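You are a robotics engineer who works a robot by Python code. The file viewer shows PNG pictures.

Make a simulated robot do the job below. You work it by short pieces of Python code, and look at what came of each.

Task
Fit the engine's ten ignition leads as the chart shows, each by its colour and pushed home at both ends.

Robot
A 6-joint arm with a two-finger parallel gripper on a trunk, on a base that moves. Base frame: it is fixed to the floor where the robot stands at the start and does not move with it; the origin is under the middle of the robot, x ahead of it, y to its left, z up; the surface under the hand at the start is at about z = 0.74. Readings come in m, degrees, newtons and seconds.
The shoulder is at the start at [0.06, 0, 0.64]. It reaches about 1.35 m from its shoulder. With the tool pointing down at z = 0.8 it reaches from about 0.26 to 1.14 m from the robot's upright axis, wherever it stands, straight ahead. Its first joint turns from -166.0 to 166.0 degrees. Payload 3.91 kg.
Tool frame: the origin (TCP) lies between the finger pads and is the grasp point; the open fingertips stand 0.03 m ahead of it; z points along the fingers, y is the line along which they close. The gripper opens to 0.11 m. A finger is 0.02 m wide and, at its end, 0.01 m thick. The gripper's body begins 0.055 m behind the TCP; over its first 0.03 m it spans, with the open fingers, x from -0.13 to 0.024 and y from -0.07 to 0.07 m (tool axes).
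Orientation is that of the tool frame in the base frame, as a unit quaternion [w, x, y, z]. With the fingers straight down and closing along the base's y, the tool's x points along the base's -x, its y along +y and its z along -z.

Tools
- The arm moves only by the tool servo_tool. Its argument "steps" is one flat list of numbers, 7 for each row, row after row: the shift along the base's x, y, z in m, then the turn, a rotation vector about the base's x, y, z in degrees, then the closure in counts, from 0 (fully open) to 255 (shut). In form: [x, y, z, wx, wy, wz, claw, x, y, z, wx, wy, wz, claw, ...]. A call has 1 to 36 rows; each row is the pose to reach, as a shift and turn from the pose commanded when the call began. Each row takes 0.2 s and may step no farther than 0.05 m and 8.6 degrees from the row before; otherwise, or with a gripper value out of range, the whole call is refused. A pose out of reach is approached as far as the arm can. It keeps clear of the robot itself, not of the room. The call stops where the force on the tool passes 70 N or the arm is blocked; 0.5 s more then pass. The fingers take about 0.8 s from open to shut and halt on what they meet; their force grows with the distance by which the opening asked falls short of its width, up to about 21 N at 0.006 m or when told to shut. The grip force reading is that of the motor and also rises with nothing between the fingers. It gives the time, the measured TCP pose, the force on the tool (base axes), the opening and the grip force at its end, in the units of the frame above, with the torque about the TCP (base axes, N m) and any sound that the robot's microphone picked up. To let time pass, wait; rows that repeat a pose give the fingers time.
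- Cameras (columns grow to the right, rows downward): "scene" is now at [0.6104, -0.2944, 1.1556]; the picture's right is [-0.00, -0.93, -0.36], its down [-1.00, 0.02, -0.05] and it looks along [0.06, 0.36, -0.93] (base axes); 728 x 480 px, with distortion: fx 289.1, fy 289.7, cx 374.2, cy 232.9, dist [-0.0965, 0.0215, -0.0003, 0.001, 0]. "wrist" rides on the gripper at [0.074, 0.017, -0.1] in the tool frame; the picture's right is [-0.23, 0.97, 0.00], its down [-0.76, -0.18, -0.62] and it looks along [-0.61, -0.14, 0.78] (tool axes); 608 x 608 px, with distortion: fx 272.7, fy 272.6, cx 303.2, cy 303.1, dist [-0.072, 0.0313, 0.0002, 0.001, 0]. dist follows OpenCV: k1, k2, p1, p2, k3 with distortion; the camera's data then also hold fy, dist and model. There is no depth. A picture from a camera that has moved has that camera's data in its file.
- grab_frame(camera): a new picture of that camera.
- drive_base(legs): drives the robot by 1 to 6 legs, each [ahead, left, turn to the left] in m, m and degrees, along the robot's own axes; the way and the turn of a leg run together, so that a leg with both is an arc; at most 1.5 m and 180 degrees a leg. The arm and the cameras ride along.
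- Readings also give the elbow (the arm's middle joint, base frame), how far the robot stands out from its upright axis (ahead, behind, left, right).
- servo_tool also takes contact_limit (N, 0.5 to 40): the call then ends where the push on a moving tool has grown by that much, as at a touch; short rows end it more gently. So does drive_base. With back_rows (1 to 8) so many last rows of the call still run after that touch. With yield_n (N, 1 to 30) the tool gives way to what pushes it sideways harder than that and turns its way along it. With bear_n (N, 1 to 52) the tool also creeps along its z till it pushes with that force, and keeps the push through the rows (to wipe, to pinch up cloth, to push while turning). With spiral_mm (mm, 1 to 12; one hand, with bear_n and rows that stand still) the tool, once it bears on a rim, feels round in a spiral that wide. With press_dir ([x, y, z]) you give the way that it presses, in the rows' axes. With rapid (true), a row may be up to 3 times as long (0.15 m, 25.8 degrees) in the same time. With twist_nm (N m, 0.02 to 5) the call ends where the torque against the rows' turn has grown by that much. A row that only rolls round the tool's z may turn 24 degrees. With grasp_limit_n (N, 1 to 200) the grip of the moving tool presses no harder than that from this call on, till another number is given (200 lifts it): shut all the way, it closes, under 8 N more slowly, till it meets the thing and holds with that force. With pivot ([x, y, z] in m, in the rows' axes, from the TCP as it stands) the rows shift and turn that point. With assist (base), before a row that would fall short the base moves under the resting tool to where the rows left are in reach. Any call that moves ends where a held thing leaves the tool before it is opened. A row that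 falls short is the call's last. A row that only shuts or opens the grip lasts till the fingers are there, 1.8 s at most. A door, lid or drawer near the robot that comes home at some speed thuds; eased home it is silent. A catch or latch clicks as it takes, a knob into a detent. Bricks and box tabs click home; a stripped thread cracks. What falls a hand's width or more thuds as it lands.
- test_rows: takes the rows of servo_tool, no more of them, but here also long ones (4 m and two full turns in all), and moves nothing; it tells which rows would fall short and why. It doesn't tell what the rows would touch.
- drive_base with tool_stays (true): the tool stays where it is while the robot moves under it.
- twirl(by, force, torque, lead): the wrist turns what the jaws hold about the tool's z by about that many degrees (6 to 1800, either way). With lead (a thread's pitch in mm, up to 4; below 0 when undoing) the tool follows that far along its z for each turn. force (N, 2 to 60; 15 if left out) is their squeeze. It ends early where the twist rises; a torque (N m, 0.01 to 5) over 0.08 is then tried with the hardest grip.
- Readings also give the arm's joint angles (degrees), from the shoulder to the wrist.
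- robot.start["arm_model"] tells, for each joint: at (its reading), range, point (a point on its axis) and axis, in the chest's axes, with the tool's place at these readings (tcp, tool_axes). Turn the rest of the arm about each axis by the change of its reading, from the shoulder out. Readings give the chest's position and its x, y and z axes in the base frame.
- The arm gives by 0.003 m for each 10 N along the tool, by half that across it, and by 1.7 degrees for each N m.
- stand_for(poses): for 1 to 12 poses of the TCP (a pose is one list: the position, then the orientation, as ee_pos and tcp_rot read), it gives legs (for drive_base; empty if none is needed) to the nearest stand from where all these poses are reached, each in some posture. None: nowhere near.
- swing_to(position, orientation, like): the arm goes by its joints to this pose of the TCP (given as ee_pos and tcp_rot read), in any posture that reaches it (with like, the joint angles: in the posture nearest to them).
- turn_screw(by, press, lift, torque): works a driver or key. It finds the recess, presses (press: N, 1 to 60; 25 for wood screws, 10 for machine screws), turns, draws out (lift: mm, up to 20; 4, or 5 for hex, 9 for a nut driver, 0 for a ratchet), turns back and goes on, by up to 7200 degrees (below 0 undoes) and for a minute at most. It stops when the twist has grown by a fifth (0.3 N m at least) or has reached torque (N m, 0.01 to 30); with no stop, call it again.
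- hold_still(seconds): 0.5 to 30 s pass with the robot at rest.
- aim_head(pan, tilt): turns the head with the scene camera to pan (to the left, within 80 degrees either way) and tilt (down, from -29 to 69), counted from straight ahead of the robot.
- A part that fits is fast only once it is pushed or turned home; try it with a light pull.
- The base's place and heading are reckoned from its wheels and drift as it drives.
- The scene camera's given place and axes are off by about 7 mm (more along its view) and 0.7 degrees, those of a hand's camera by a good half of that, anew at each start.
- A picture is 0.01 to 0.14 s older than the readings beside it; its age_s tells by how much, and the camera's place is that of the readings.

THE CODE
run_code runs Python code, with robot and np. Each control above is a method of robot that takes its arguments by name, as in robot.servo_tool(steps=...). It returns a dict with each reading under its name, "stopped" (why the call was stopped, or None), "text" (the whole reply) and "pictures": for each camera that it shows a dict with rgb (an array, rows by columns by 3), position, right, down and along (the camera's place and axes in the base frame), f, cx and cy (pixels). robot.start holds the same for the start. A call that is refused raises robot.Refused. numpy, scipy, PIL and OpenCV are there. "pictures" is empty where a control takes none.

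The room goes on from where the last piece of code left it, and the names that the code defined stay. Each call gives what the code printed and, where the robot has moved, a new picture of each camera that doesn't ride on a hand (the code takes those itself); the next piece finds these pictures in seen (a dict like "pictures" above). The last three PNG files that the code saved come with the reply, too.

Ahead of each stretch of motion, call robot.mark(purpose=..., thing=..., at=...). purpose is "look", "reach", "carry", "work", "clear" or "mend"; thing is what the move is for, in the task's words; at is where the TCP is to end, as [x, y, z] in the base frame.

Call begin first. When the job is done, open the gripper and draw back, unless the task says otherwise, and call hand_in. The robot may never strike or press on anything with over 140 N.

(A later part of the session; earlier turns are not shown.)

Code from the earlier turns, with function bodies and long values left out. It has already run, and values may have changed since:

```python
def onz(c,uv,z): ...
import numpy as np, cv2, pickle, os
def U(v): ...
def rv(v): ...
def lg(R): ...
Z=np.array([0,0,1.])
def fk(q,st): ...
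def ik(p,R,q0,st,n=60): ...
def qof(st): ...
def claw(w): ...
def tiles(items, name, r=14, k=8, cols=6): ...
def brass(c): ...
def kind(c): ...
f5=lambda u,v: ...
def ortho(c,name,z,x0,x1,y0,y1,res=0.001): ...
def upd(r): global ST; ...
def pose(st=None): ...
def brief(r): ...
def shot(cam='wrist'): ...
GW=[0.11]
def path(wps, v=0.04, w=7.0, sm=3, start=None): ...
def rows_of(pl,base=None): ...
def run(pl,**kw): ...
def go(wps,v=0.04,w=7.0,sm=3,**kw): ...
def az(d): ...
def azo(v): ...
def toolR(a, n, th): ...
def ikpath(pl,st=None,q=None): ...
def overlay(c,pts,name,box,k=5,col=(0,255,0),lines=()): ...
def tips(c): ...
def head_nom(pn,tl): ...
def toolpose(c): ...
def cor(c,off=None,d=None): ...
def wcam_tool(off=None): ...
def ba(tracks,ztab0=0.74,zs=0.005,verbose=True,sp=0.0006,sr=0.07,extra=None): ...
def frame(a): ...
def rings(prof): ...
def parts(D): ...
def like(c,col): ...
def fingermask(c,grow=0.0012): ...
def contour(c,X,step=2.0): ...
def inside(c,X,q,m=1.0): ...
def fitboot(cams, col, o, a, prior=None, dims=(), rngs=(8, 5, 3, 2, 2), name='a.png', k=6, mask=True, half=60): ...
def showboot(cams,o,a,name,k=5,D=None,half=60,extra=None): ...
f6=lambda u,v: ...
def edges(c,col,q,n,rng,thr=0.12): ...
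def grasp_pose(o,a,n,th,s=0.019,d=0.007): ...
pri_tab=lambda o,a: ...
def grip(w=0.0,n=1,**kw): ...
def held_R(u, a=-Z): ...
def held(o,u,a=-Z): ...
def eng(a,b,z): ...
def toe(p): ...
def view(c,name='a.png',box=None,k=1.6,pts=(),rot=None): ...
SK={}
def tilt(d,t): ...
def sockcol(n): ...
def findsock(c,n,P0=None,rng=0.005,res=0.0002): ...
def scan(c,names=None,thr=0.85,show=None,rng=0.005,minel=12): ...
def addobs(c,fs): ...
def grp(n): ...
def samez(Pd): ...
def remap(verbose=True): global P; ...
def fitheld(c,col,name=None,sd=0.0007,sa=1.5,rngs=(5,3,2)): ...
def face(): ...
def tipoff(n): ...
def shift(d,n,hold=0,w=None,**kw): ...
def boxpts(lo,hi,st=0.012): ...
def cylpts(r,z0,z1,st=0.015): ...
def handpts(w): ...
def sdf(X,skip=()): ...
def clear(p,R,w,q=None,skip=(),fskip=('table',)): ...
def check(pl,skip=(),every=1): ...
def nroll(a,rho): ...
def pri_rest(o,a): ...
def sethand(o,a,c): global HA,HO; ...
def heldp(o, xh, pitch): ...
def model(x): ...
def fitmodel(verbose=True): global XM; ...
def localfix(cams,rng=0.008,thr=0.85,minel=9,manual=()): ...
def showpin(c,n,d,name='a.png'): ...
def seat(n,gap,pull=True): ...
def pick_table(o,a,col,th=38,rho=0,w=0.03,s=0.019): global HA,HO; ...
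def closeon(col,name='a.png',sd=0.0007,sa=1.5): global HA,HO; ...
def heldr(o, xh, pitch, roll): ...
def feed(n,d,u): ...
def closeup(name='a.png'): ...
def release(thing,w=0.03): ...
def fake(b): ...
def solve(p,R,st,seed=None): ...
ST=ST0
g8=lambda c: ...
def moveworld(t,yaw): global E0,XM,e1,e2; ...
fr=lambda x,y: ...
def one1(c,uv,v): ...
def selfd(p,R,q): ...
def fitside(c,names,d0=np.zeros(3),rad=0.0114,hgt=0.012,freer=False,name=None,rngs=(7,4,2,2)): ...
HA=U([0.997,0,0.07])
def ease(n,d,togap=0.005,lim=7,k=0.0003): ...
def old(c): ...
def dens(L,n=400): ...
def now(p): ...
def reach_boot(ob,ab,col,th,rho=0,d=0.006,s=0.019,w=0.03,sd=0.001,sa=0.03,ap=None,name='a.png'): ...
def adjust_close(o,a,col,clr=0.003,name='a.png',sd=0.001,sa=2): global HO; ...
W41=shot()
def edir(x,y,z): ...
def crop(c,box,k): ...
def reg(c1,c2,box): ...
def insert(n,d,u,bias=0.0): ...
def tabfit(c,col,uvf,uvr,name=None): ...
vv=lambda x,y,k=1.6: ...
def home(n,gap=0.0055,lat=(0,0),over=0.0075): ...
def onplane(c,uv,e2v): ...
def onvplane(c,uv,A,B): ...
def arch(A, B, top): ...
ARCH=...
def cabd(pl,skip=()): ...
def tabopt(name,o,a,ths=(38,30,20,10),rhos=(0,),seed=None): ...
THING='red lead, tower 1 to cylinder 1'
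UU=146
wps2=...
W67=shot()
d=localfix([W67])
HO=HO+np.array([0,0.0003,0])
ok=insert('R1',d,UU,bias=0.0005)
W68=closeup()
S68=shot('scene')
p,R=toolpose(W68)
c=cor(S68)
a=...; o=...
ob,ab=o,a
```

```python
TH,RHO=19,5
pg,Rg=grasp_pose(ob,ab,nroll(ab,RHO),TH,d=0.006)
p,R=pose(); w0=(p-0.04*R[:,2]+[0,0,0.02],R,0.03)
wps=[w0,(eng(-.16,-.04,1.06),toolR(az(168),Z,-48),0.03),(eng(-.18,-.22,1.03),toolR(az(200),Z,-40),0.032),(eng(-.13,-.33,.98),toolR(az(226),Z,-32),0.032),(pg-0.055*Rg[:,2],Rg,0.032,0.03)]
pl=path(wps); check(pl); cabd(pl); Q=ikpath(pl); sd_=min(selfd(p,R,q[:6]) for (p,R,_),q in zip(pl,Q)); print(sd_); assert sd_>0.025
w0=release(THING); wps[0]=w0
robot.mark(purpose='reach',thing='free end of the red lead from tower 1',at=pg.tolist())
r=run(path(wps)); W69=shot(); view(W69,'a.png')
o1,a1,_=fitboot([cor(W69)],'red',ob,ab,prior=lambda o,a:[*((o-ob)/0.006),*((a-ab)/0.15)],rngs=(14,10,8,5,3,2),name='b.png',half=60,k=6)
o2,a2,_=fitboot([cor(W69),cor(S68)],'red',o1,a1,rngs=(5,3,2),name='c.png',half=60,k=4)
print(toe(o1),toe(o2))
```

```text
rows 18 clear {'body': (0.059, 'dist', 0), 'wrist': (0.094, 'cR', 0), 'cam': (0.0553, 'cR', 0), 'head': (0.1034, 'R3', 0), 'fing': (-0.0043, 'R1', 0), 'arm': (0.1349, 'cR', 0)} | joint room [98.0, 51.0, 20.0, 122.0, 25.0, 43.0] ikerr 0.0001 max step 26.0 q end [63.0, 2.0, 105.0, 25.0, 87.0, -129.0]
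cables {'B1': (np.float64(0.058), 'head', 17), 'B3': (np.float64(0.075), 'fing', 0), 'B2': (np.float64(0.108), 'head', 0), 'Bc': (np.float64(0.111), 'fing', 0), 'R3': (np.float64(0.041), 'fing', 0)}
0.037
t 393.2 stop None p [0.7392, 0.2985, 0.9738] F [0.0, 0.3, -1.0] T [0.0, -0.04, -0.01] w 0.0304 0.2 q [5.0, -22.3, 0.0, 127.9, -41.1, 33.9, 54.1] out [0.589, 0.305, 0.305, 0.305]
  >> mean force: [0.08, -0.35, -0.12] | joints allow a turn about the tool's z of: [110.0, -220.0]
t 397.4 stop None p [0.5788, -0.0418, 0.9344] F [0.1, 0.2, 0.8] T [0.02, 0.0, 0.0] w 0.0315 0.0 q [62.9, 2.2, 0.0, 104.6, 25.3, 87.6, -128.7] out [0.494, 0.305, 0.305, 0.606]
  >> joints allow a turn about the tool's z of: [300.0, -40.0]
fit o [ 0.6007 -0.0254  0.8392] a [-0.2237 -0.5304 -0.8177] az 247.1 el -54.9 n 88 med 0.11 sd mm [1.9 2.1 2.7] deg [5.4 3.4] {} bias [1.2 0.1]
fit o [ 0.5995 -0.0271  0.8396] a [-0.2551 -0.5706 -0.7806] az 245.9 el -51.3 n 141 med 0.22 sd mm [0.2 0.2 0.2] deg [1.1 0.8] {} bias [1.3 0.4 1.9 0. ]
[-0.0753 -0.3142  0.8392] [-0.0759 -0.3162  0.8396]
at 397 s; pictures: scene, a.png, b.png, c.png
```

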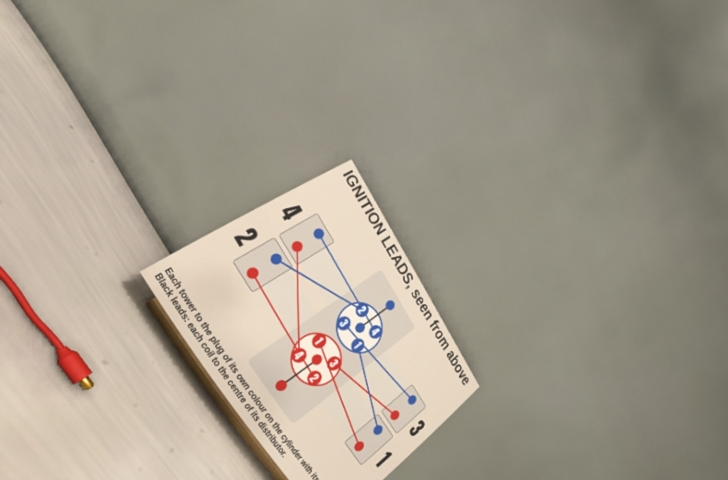

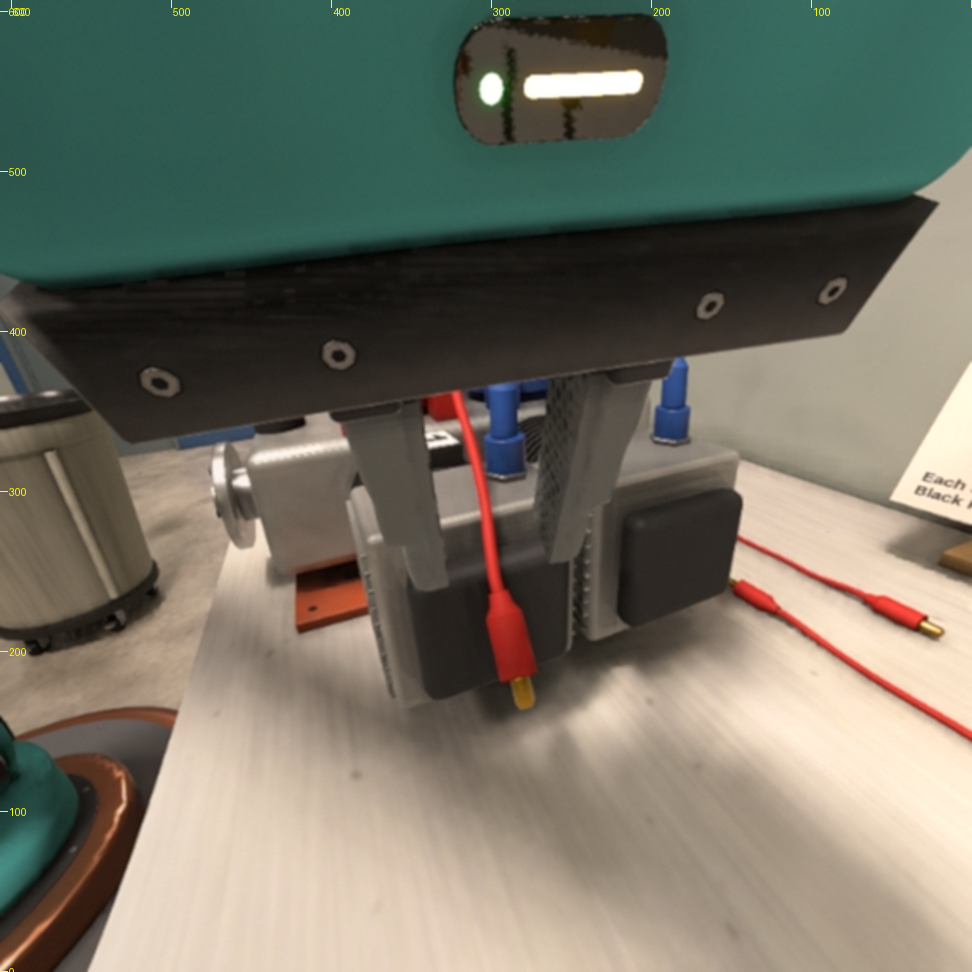

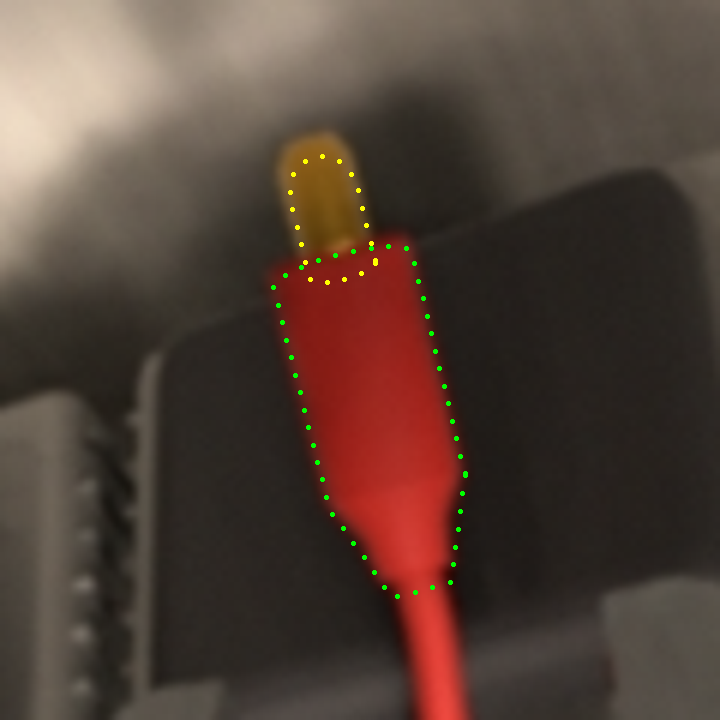

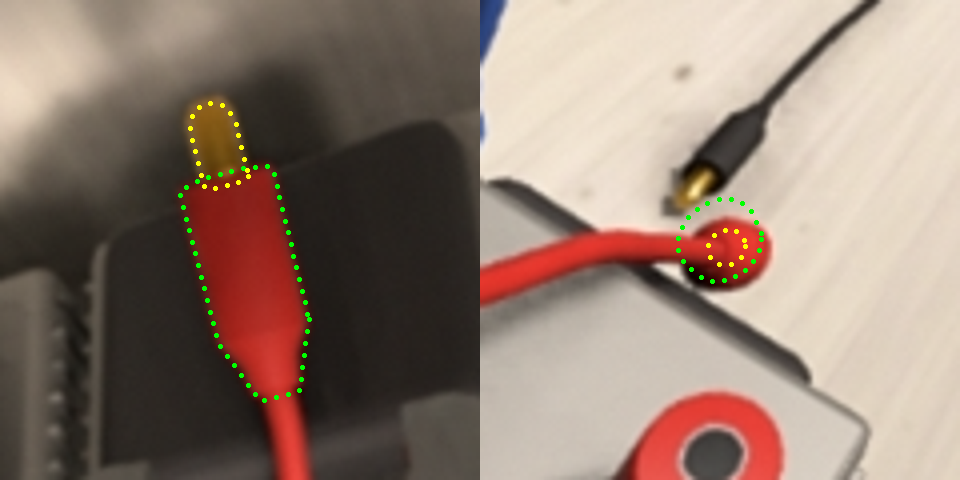

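```python
cc=cor(W69); res=[]
for ev,dv in((-.312,.024),(-.318,.026),(-.324,.026)):
    o0=onplane(cc,vv(519,677),ev); a0=U(o0-onplane(cc,vv(498,594),ev+dv))
    o1,a1,_=fitboot([cc],'red',o0,a0,prior=lambda o,a:[*((o-o0)/0.02),*((a-a0)/0.3)],rngs=(5,3,2,2),name='b.png',half=50,k=8); print(toe(o1)); res.append((o1,a1))
```

```text
fit o [ 0.5956 -0.0314  0.8451] a [-0.3037 -0.6249 -0.7192] az 244.1 el -46.0 n 125 med 0.17 sd mm [1.1 1.1 1.7] deg [1.7 1.1] {} bias [ 0.9 -0. ]
[-0.078  -0.3217  0.8451]
fit o [ 0.5949 -0.0322  0.8461] a [-0.3648 -0.6909 -0.6242] az 242.2 el -38.6 n 116 med 0.17 sd mm [1.8 1.8 3.1] deg [4.8 2.8] {} bias [ 1.  -0.1]
[-0.0784 -0.3227  0.8461]
fit o [ 0.5946 -0.0324  0.8465] a [-0.37   -0.6958 -0.6156] az 242.0 el -38.0 n 116 med 0.17 sd mm [1.9 1.9 3.2] deg [4.8 2.7] {} bias [ 1.  -0.1]
[-0.0786 -0.323   0.8465]
at 397 s; pictures: b.png
```

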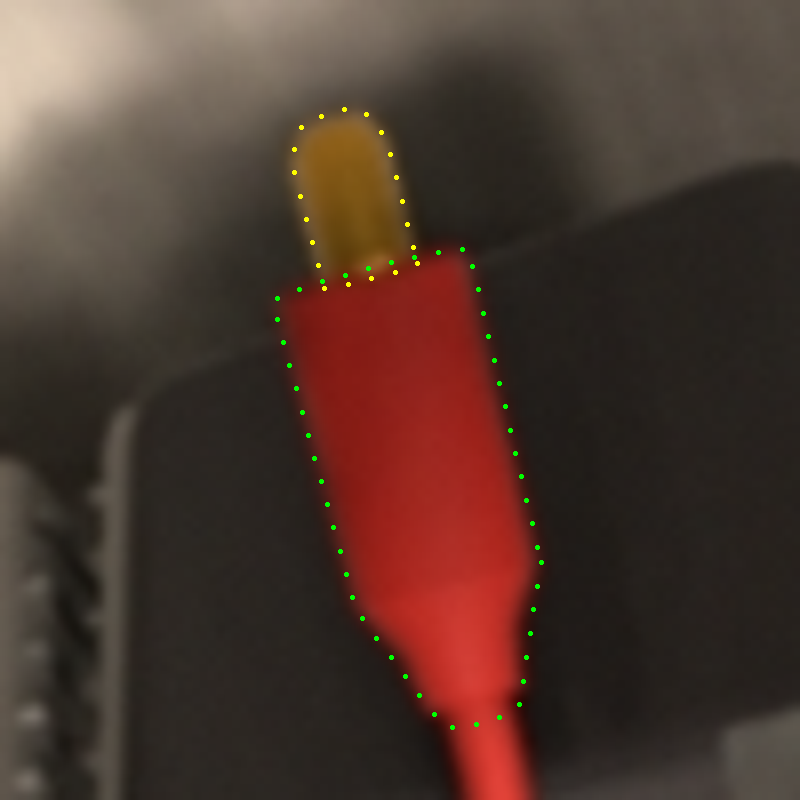

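```python
ob,ab=res[0]
c,o,a=reach_boot(ob,ab,'red',th=TH,rho=RHO,sd=0.002,name='b.png'); W70=c
o2,a2,_=fitboot([cor(W70),cor(W69)],'red',o,a,rngs=(4,3,2),name='c.png',half=60,k=5)
p,R=toolpose(W70); print((o-p)@R,(o2-p)@R,a@R,a2@R)
```

```text
rows 7 clear {'body': (0.0754, 'rheads', 6), 'wrist': (0.1269, 'b1', 6), 'cam': (0.1519, 'rheads', 6), 'head': (0.0592, 'b1', 6), 'fing': (0.0267, 'rcov', 6), 'arm': (0.1659, 'b1', 6)} | joint room [102.0, 87.0, 38.0, 139.0, 29.0, 42.0] ikerr 0.0001 max step 2.0 q end [61.0, 4.0, 109.0, 25.0, 81.0, -130.0]
self 0.041
t 398.7 stop None p [0.5852, -0.0425, 0.8936] F [-0.6, 0.6, -0.5] T [0.03, -0.01, -0.02] w 0.0305 0.1 q [62.0, 3.4, 0.0, 107.4, 24.7, 83.2, -130.5] out [0.501, 0.305, 0.305, 0.606]
  >> joints allow a turn about the tool's z of: [300.0, -40.0]
t 400.0 stop None p [0.5925, -0.033, 0.8771] F [0.5, 0.2, 0.6] T [0.02, 0.01, 0.01] w 0.0305 0.1 q [60.9, 3.4, 0.0, 109.2, 24.7, 80.8, -130.3] out [0.508, 0.305, 0.305, 0.597]
  >> joints allow a turn about the tool's z of: [300.0, -40.0]
fit o [ 0.5947 -0.0315  0.8444] a [-0.2826 -0.6043 -0.745 ] az 244.9 el -48.2 n 143 med 0.28 sd mm [0.7 0.8 0.8] deg [1.2 0.8] {} bias [-0.1 -0.2]
before closing [0.0127 0.0007 0.0303] [ 0.9314 -0.0088  0.3638]
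theta 21.332988182289018
fit o [ 0.5971 -0.0291  0.8423] a [-0.269  -0.5913 -0.7603] az 245.5 el -49.5 n 259 med 0.46 sd mm [0.6 0.7 0.9] deg [1.6 1.1] {} bias [0.3 0.2 0.9 0.5]
[0.0127 0.0007 0.0303] [ 0.0108 -0.0001  0.0336] [ 0.9314 -0.0088  0.3638] [ 0.9225 -0.0134  0.3858]
at 400 s; pictures: scene, b.png, c.png
```

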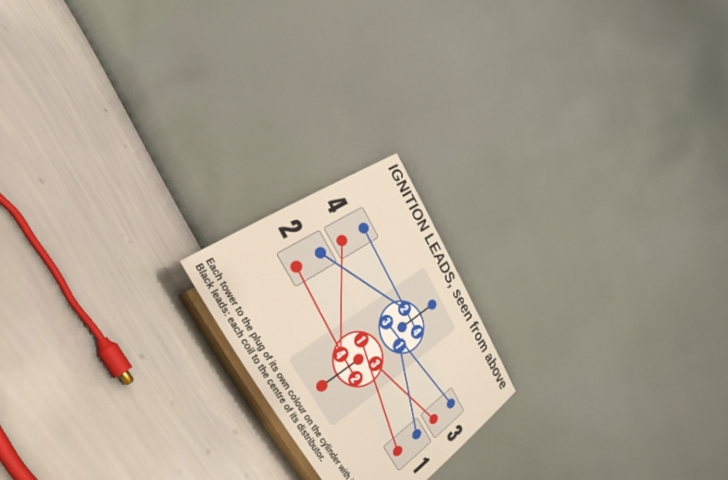

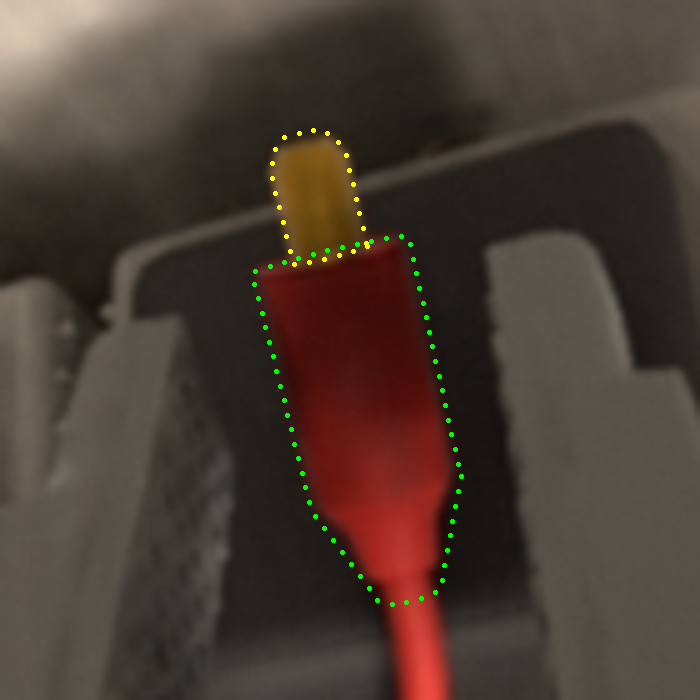

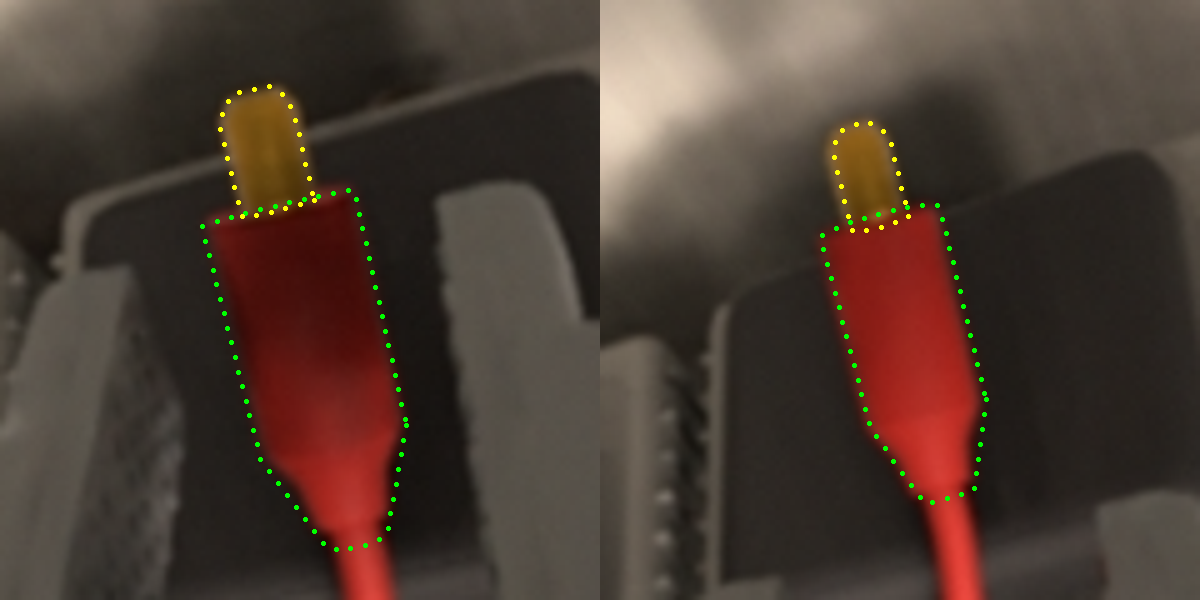

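```python
om=0.5*o+0.5*o2; am=U(a+a2); sethand(om,am,W70)
c=adjust_close(om,am,'red',clr=0.0025,sd=0.0012); print(HO,HA)
UU=228; p,R=pose(); f0=face()
wps=[(*heldp(f0+0.05*Z,243,56),0),(*heldp(eng(-.094,-.28,.962),234,78),0),(*held(SK['r1']+0.045*Z,UU),0)]
pl=path(wps,v=0.03); check(pl); cabd(pl); Q=ikpath(pl); sd_=min(selfd(p,R,q[:6]) for (p,R,_),q in zip(pl,Q)); print(sd_, clear(*held(SK['r1'],UU),0.03)); cabd([(*held(SK['r1'],UU),0.03)])
```

```text
before closing [0.0117 0.0003 0.0319] [ 0.927  -0.0111  0.3748]
theta 22.01537579252349
corner clearance mm 2.3 shift [0. 0. 0.]
t 400.6 stop None p [0.5921, -0.0348, 0.8768] F [-0.8, -0.6, 0.1] T [0.0, -0.03, 0.02] w 0.0133 20.5 q [61.0, 3.4, 0.0, 109.2, 24.6, 80.9, -130.3] out [0.508, 0.305, 0.305, 0.597]
  >> mean force: [0.3, 0.06, -0.07] | joints allow a turn about the tool's z of: [300.0, -40.0]
fit o [ 0.595  -0.0313  0.843 ] a [-0.2784 -0.6021 -0.7483] az 245.2 el -48.4 n 60 med 0.38 sd mm [0.6 0.7 0.7] deg [1.4 1.3] {} bias [0.6 0.4]
in tool [0.0114 0.0011 0.0322] [ 0.93   -0.0117  0.3675] shift mm (a,n,y) [-0.2 -0.3  1.1] lean [ 0.5 -0.7]
corner clearance mm 2.1
[0.0115 0.     0.0319] [0.9271 0.     0.3749]
rows 9 clear {'body': (0.0835, 'rheads', 0), 'wrist': (0.1333, 'b1', 0), 'cam': (0.0985, 'rheads', 8), 'head': (0.0708, 'b1', 0), 'fing': (0.028, 'rcov', 0), 'arm': (0.1724, 'b1', 0)} | joint room [98.0, 83.0, 32.0, 105.0, 12.0, 42.0] ikerr 0.0000 max step 6.0 q end [66.0, -1.0, 115.0, 59.0, 102.0, -122.0]
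cables {'B1': (np.float64(0.044), 'head', 0), 'B3': (np.float64(0.102), 'head', 0), 'B2': (np.float64(0.312), 'fing', 8), 'Bc': (np.float64(0.27), 'fing', 8), 'R3': (np.float64(0.056), 'head', 0)}
0.026 {'body': (0.0585, 'rheads'), 'wrist': (0.1179, 'rheads'), 'cam': (0.0877, 'rcov'), 'head': (0.1059, 'b1'), 'fing': (0.0052, 'r1')}
cables {'B1': (np.float64(0.043), 'fing', 0), 'B3': (np.float64(0.163), 'fing', 0), 'B2': (np.float64(0.314), 'fing', 0), 'Bc': (np.float64(0.273), 'fing', 0), 'R3': (np.float64(0.099), 'fing', 0)}
at 401 s; pictures: scene, a.png
```

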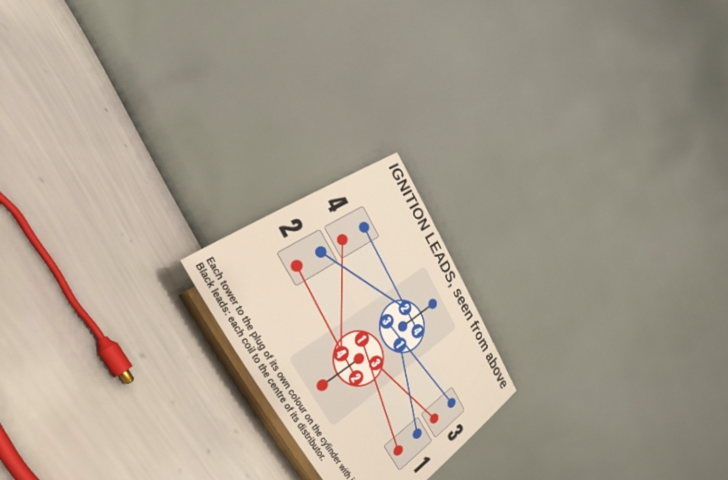

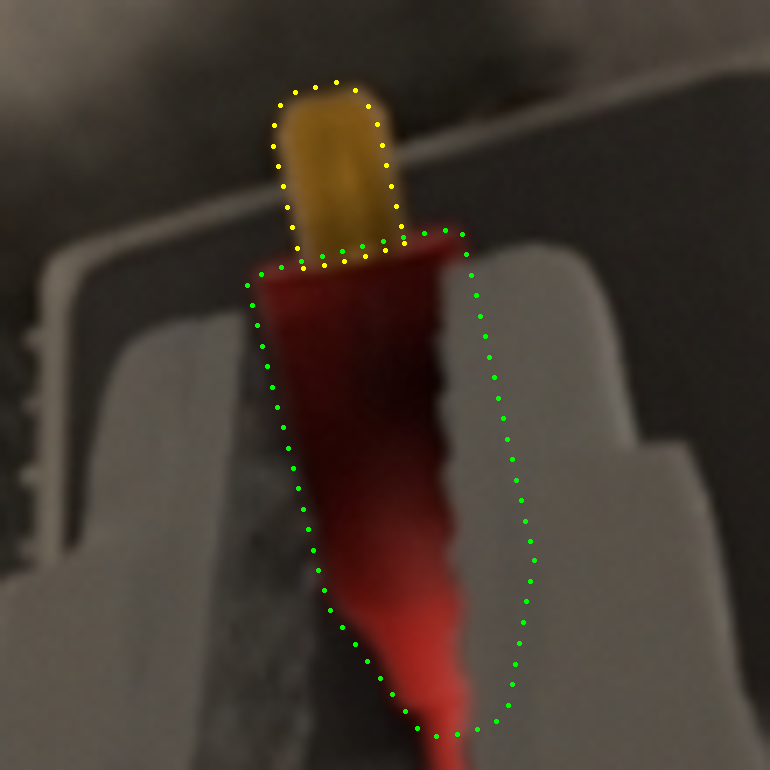

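```python
robot.mark(purpose='mend',thing='free end of the red lead from tower 1',at=pose()[0].tolist())
p,R=pose(); nt=U(-Z-HA*(-Z@HA)); dv=-(R@nt)*0.005
r=upd(robot.servo_tool(steps=[0,0,0,0,0,0,claw(0.024),*(dv*0.5),0,0,0,claw(0.024),*dv,0,0,0,claw(0.024),*dv,0,0,0,claw(0.024)])); brief(r); GW[0]=0.024
W71=shot(); p,R=toolpose(W71)
o0=p+R@np.array([0.0112,0,0.0322]); a0=R@HA
o,a,_=fitboot([cor(W71)],'red',o0,a0,prior=lambda o,a:[(o-o0)@(R@nt)/0.001,(a-a0)@(R@nt)/0.03],rngs=(6,4,2),name='b.png',half=70,k=5); print((o-p)@R,a@R)
```

```text
t 402.2 stop None p [0.5949, -0.0308, 0.8735] F [0.1, -0.1, -0.3] T [-0.06, 0.0, -0.01] w 0.024 0.1 q [60.6, 3.4, 0.0, 109.5, 24.7, 80.5, -130.1] out [0.511, 0.305, 0.305, 0.595]
  >> joints allow a turn about the tool's z of: [300.0, -40.0]
fit o [ 0.5976 -0.0284  0.8402] a [-0.2574 -0.5607 -0.787 ] az 245.3 el -51.9 n 143 med 0.22 sd mm [0.5 0.6 0.5] deg [1.3 0.8] {} bias [0.1 0.1]
[0.0121 0.0007 0.0312] [ 0.9065 -0.0084  0.422 ]
at 402 s; pictures: scene, b.png
```

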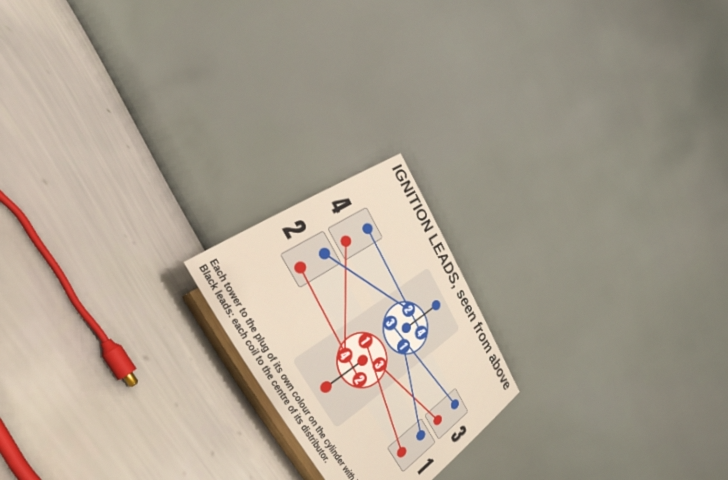

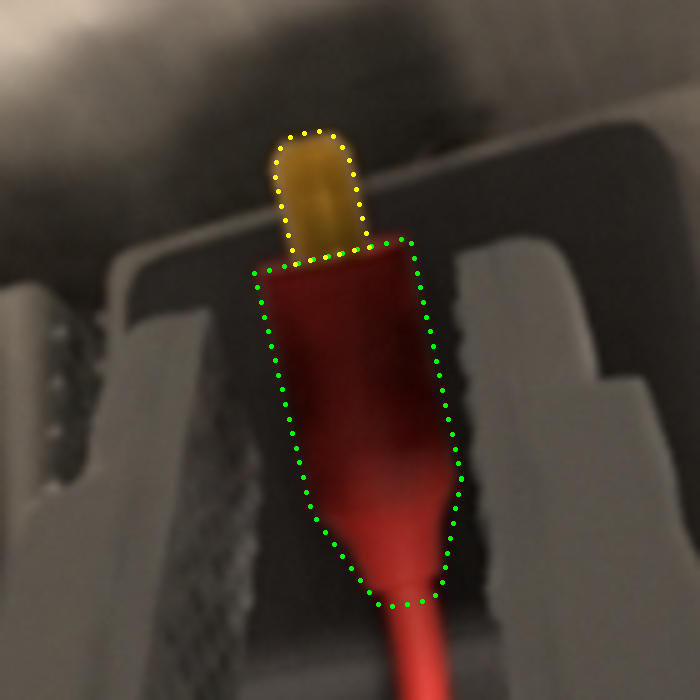

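```python
om=p+R@np.array([0.0116,0.0005,0.0322]); sethand(om,U(a+a0),W71)
c=closeon('red','a.png',0.0012,2); print(HO,HA,ST['gripper_width'])
```

```text
before closing [0.0116 0.0005 0.0322] [ 0.9171 -0.0042  0.3986]
theta 23.48998934262456
t 402.7 stop None p [0.5951, -0.0304, 0.874] F [0.1, -0.3, -0.3] T [-0.01, -0.02, 0.04] w 0.0155 21.2 q [60.6, 3.4, 0.0, 109.5, 24.7, 80.6, -130.0] out [0.511, 0.305, 0.305, 0.594]
  >> mean force: [0.02, 0.1, 0.21] | joints allow a turn about the tool's z of: [300.0, -40.0]
fit o [ 0.5983 -0.0276  0.8392] a [-0.3005 -0.5816 -0.7559] az 242.7 el -49.1 n 63 med 0.23 sd mm [0.6 0.6 0.7] deg [1.2 1.1] {} bias [0.4 0.1]
in tool [0.0123 0.0005 0.0328] [0.9269 0.016  0.3749] shift mm (a,n,y) [ 0.9 -0.3  0.5] lean [1.5 0.9]
[0.0124 0.     0.0325] [0.9171 0.     0.3986] 0.0155
at 403 s; pictures: scene, a.png
```

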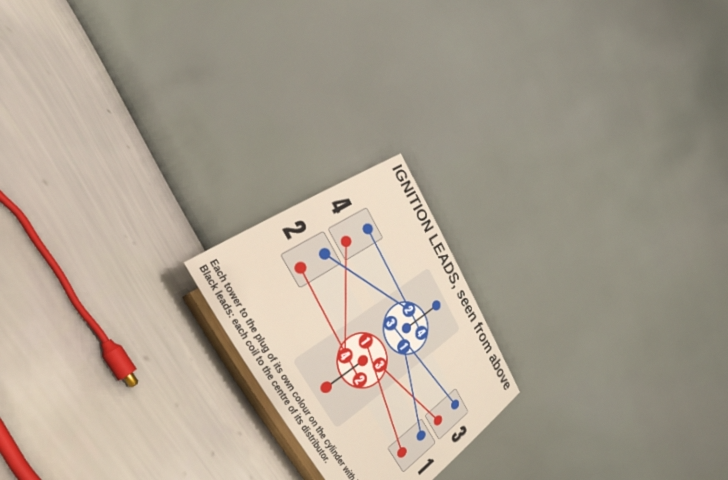

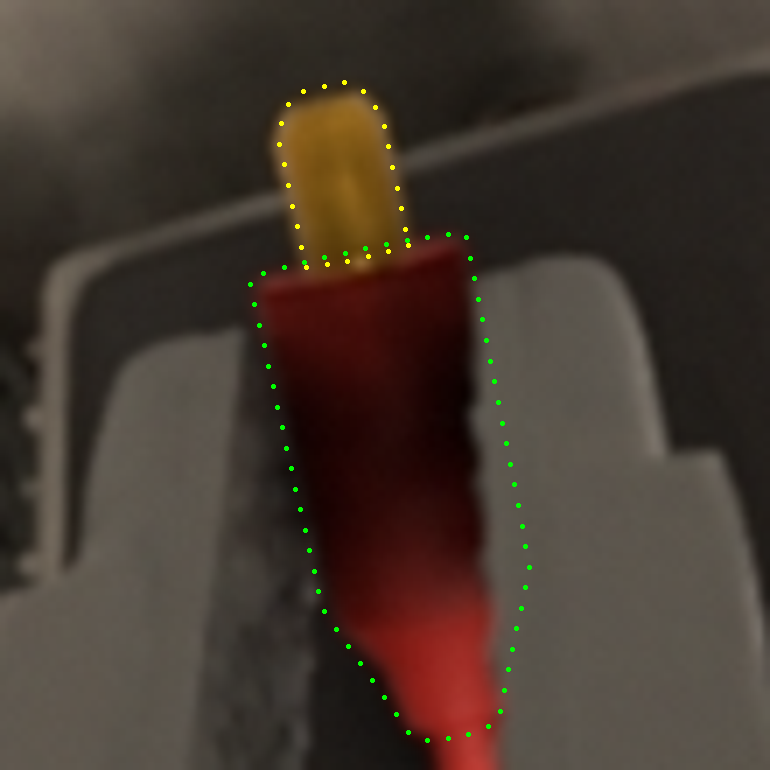

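```python
UU=222; f0=face()
wps=[(*heldp(f0+0.05*Z,242,57),0),(*heldp(eng(-.094,-.28,.962),230,78),0),(*held(SK['r1']+0.045*Z,UU),0)]
pl=path(wps,v=0.03); check(pl); Q=ikpath(pl); sd_=min(selfd(p,R,q[:6]) for (p,R,_),q in zip(pl,Q)); print(sd_); assert sd_>0.025
robot.mark(purpose='carry',thing=THING,at=pl[-1][0].tolist())
r=run(pl); W72=shot(); d1=localfix([W72],thr=0.7); ho,ha=fitheld(W72,'red',name='c.png',sd=0.002); view(W72,'a.png')
ds=fitside(W72,['r1','b1','r3'],d1,rad=0.0111,name='b.png')
```

```text
rows 10 clear {'body': (0.0767, 'rheads', 0), 'wrist': (0.1265, 'b1', 0), 'cam': (0.101, 'rheads', 9), 'head': (0.0648, 'r3', 0), 'fing': (0.0227, 'rcov', 0), 'arm': (0.166, 'b1', 0)} | joint room [97.0, 81.0, 31.0, 104.0, 15.0, 42.0] ikerr 0.0001 max step 6.0 q end [67.0, -3.0, 116.0, 60.0, 98.0, -119.0]
0.029
t 405.3 stop None p [0.5901, 0.0549, 0.9835] F [0.1, 0.2, -0.6] T [0.02, 0.01, -0.01] w 0.0155 21.1 q [67.3, -3.7, 0.0, 116.2, 60.4, 97.7, -119.3] out [0.44, 0.305, 0.305, 0.552]
  >> joints allow a turn about the tool's z of: [290.0, -50.0]
{'r1': (0.86, [0.6, -0.8])}
true minus read, mm [-0.6  0.8 -0. ] sd [2.  1.4 0.8] rot [0. 0. 0.] res [0.]
fit o [0.6106 0.0734 0.9597] a [-0.0199 -0.0235 -0.9995] az 229.7 el -88.2 n 69 med 0.21 sd mm [1.3 0.9 0.2] deg [0.8 1.2] {} bias [-0.3 -0.2]
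in tool [0.0107 0.0002 0.0349] [0.9272 0.0012 0.3746] shift mm (a,n,y) [-0.7 -2.8  0.2] lean [1.5 0.1]
side fix mm [-0.2 -0.   0.7] sd [0.4 0.2 0.2] bias 1.03 dr 0.0 n [67, 37, 34] med 0.51
at 405 s; pictures: scene, c.png, a.png, b.png
```

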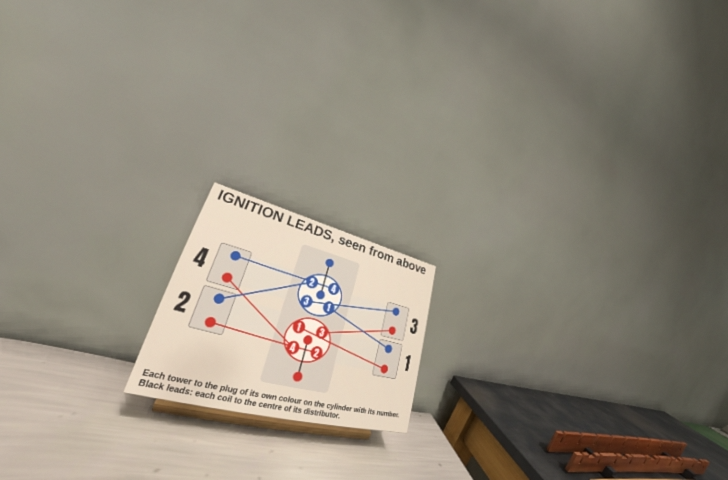

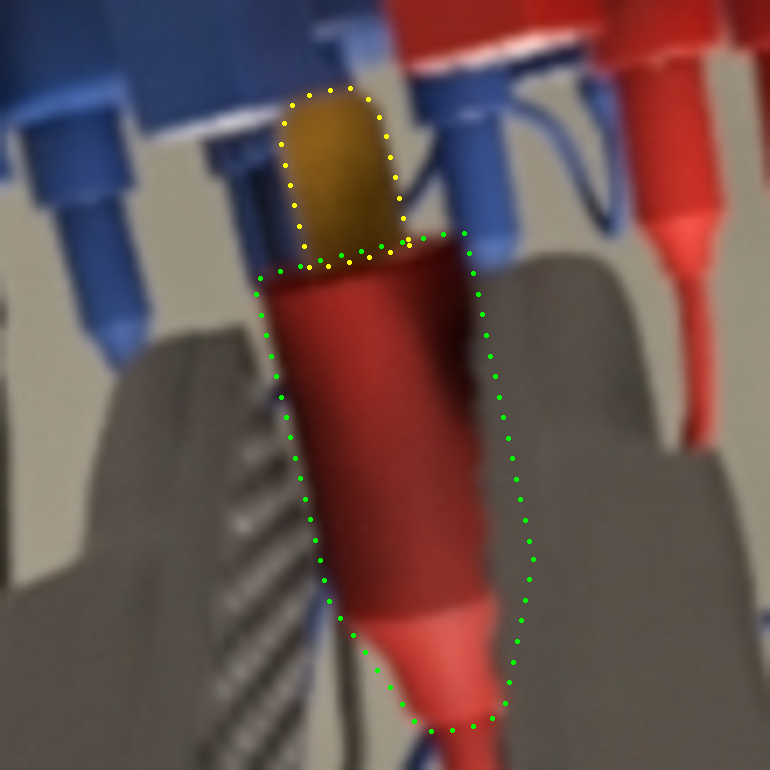

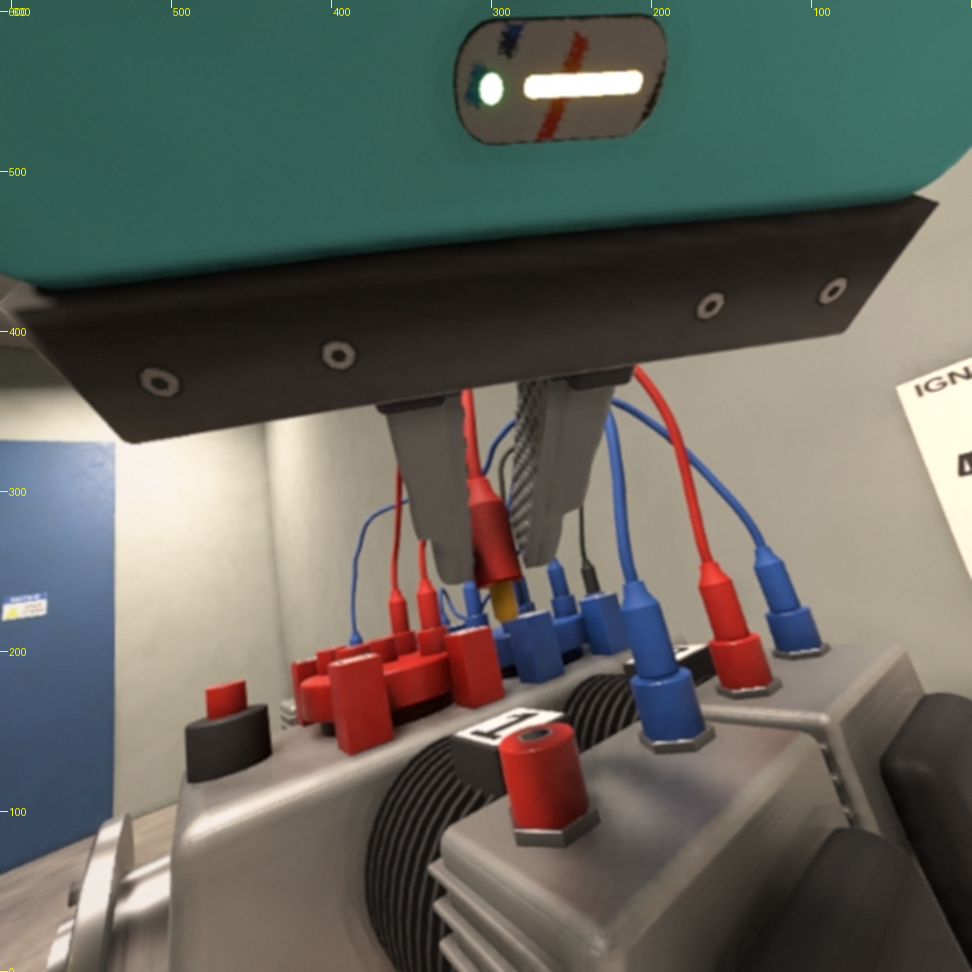

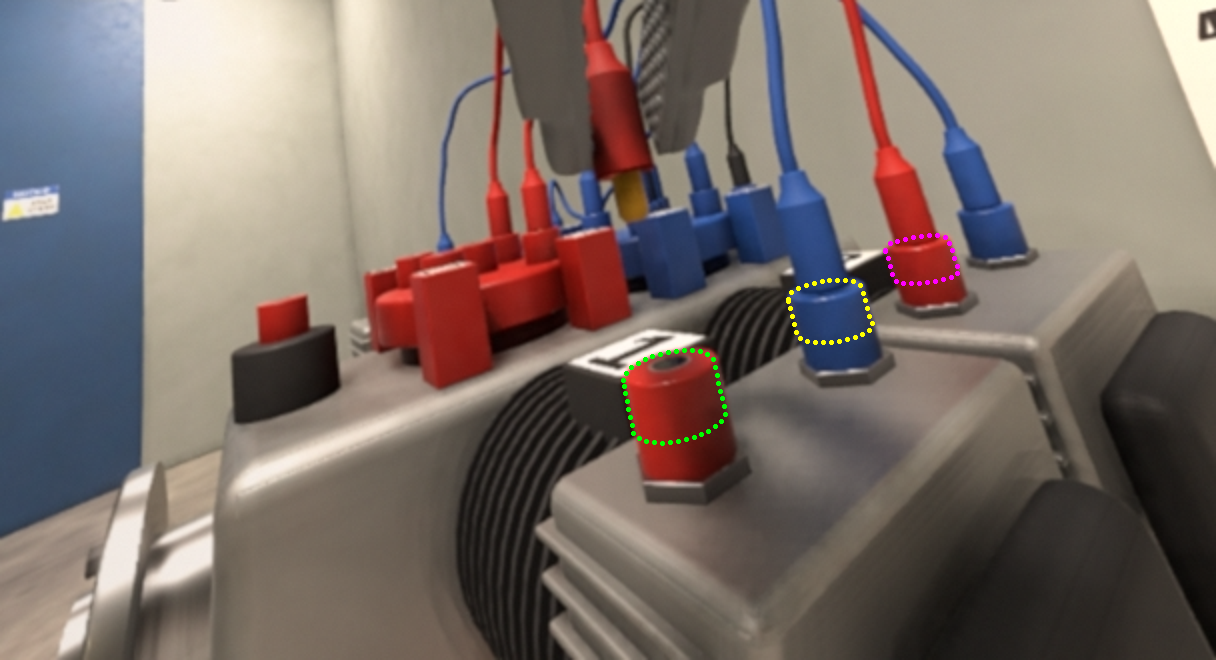

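```python
HO=np.array([0.0113,0,0.0338]); HA=U(np.array([0.922,0,0.387]))
d=np.array([-0.0002,0.0012,0.0])
ok=insert('r1',d,UU); print(ok); W73=closeup()
p,R=toolpose(W73); print((p+R@HO-SK['r1'])*1e3)
```

```text
t 406.4 stop None p [0.5902, 0.0541, 0.9559] F [0.4, 0.6, -1.0] T [-0.01, 0.01, 0.04] w 0.0155 21.1 q [67.3, -2.4, 0.0, 118.3, 60.7, 96.7, -121.8] out [0.441, 0.305, 0.305, 0.556]
  >> joints allow a turn about the tool's z of: [290.0, -50.0]
t 407.4 stop None p [0.59, 0.0542, 0.9439] F [-1.4, -0.4, 5.6] T [0.07, -0.06, 0.03] w 0.0155 21.2 q [67.4, -1.9, 0.0, 119.2, 60.6, 96.2, -123.1] out [0.441, 0.305, 0.305, 0.558]
  >> joints allow a turn about the tool's z of: [290.0, -50.0]
gap mm 6.8
t 408.8 stop None p [0.5882, 0.053, 0.9367] F [-0.7, -0.5, 23.5] T [0.49, -0.56, 0.01] w 0.0155 20.9 q [67.6, -1.3, 0.0, 119.9, 61.4, 96.3, -124.3] out [0.44, 0.305, 0.305, 0.56]
  >> joints allow a turn about the tool's z of: [290.0, -40.0] | heard: snap
t 409.9 stop None p [0.59, 0.0535, 0.9386] F [-2.7, 0.8, -12.6] T [-0.13, 0.27, 0.06] w 0.0155 20.8 q [67.3, -1.8, 0.0, 119.5, 60.0, 95.6, -123.3] out [0.441, 0.305, 0.305, 0.557]
  >> mean force: [-3.04, 0.02, -10.29] | joints allow a turn about the tool's z of: [290.0, -50.0]
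rose mm 1.9
True
[-0.1145 -1.3935  1.0818]
at 410 s; pictures: scene, a.png
```

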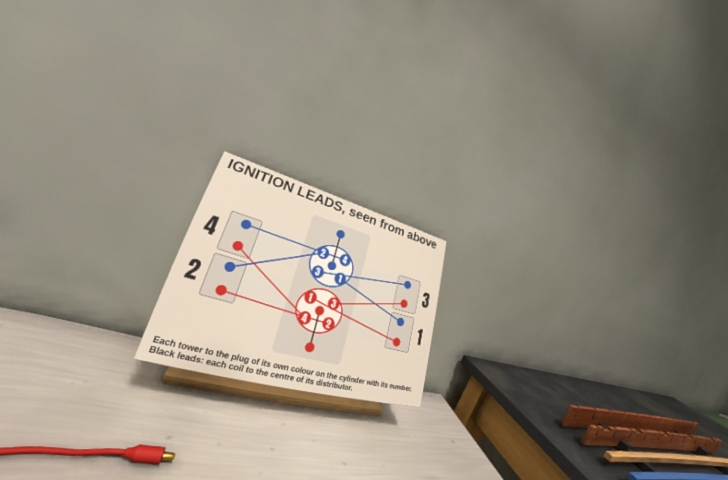

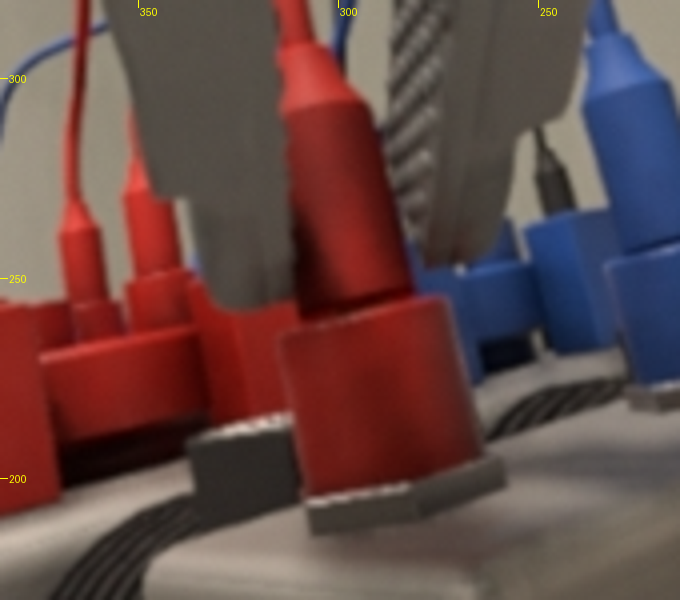

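```python
r=shift([0,0,-0.0065],3,hold=1); W73=closeup()
p,R=toolpose(W73); print((p+R@HO-SK['r1'])*1e3)
```

```text
t 410.8 stop None p [0.5896, 0.0534, 0.9386] F [-2.2, -1.1, 5.7] T [0.08, -0.09, -0.01] w 0.0155 20.6 q [67.4, -1.7, 0.0, 119.6, 60.6, 95.9, -123.7] out [0.44, 0.305, 0.305, 0.558]
  >> joints allow a turn about the tool's z of: [290.0, -40.0]
[-0.2254 -1.3368  1.4433]
at 411 s; pictures: scene, a.png
```

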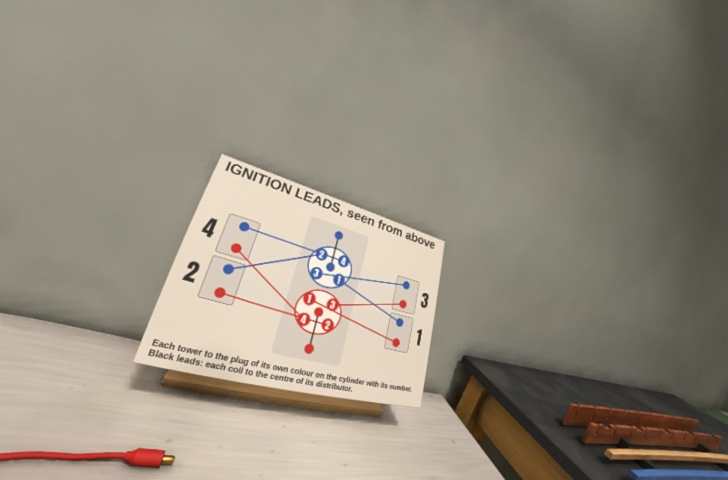

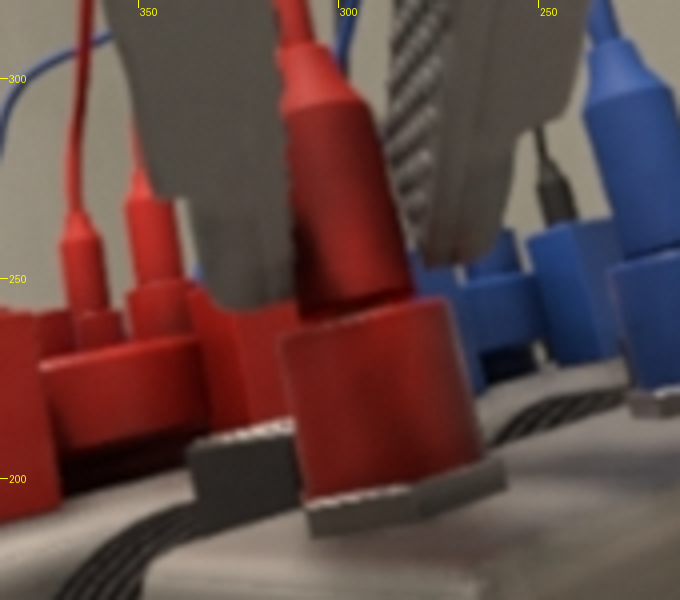

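```python
r=shift([0,0,-0.0055],3,hold=1); W73=closeup()
p,R=toolpose(W73); print((p+R@HO-SK['r1'])*1e3)
```

```text
t 411.7 stop None p [0.5893, 0.0533, 0.9363] F [-0.3, 0.3, 22.7] T [0.49, -0.57, 0.03] w 0.0155 20.9 q [67.6, -1.4, 0.0, 119.9, 61.3, 96.3, -124.3] out [0.44, 0.305, 0.305, 0.56]
  >> joints allow a turn about the tool's z of: [290.0, -40.0]
[-0.1582 -1.2219 -0.3697]
at 412 s; pictures: scene, a.png
```

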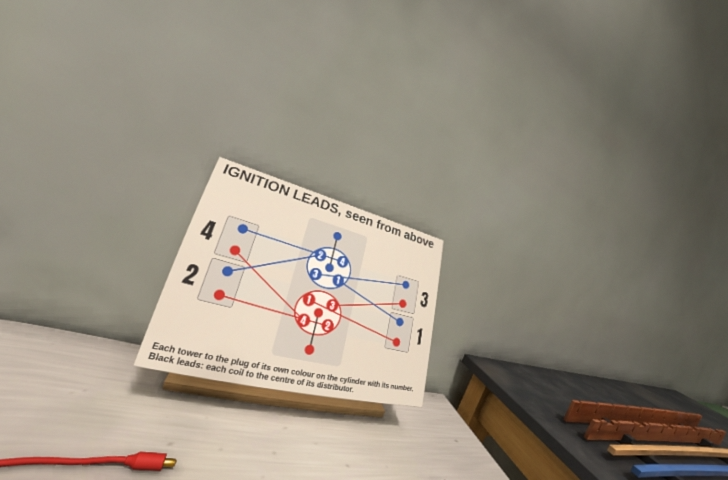

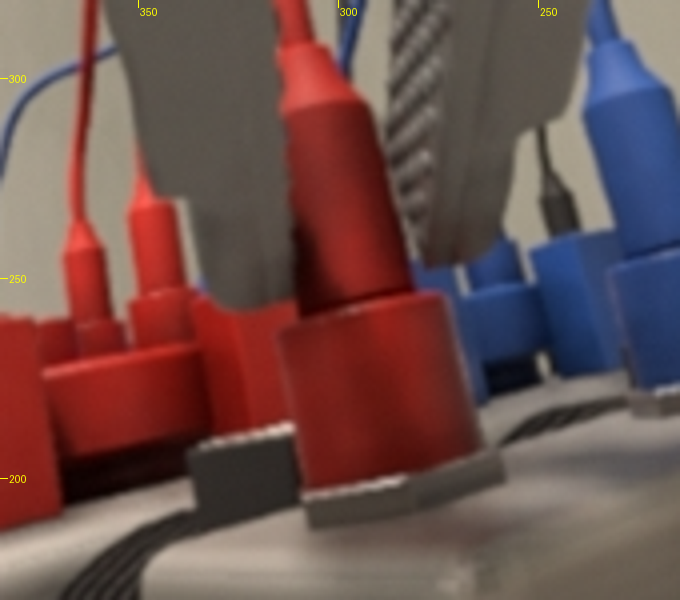

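```python
L6=tabfit(W41,'black',(235/2,536/2),(268/2,655/2),None)
ARCH['R1']=arch(SK['R1'],SK['r1'],1.09)
pg,Rg=grasp_pose(*L6,Z,38)
p,R=pose(); w0=(p-0.045*R[:,2]+[0,0,0.02],R,0.03)
wps=[w0,(eng(-.125,-.36,0.98),toolR(az(185),Z,-20),0.032),(eng(-.07,-.45,0.92),toolR(az(120),Z,10),0.034),(pg+[0,0,0.06],Rg,0.034)]
pl=path(wps); check(pl); cabd(pl); Q=ikpath(pl); sd_=min(selfd(p,R,q[:6]) for (p,R,_),q in zip(pl,Q)); print(sd_,clear(pg,Rg,0.03,Q[-1,:6]))
```

```text
numpy/_core/fromnumeric.py:3860: RuntimeWarning: Mean of empty slice.
  return _methods._mean(a, axis=axis, dtype=dtype,
numpy/_core/_methods.py:144: RuntimeWarning: invalid value encountered in scalar divide
  ret = ret.dtype.type(ret / rcount)
fit o [ 0.5191 -0.0892  0.7473] a [0.2284 0.9736 0.    ] az 76.8 el 0.0 n 0 med nan sd mm [50.  50.   0.3] deg [ 0.6 85.9] {} bias [0. 0.]
e [-0.1293 -0.4027  0.7473]
rows 30 clear {'body': (0.0729, 'rheads', 0), 'wrist': (0.1323, 'rheads', 0), 'cam': (0.1037, 'rheads', 0), 'head': (0.0731, 'table', 29), 'fing': (-0.001, 'r1', 0), 'arm': (0.1676, 'r1', 0)} | joint room [92.0, 78.0, 28.0, 103.0, 17.0, 48.0] ikerr 0.0001 max step 8.0 q end [70.0, 15.0, 102.0, 19.0, 96.0, 29.0]
cables {'B1': (np.float64(0.055), 'fing', 0), 'B3': (np.float64(0.175), 'fing', 0), 'B2': (np.float64(0.328), 'fing', 0), 'Bc': (np.float64(0.287), 'fing', 0), 'R3': (np.float64(0.111), 'fing', 0), 'R1': (np.float64(0.012), 'fing', 0)}
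0.03 {'body': (0.0594, 'table'), 'wrist': (0.0958, 'table'), 'cam': (0.1359, 'table'), 'head': (0.0131, 'table'), 'fing': (0.1375, 'rcov'), 'arm': (0.1974, 'table')}
at 412 s; pictures: none, as the robot has not moved
```

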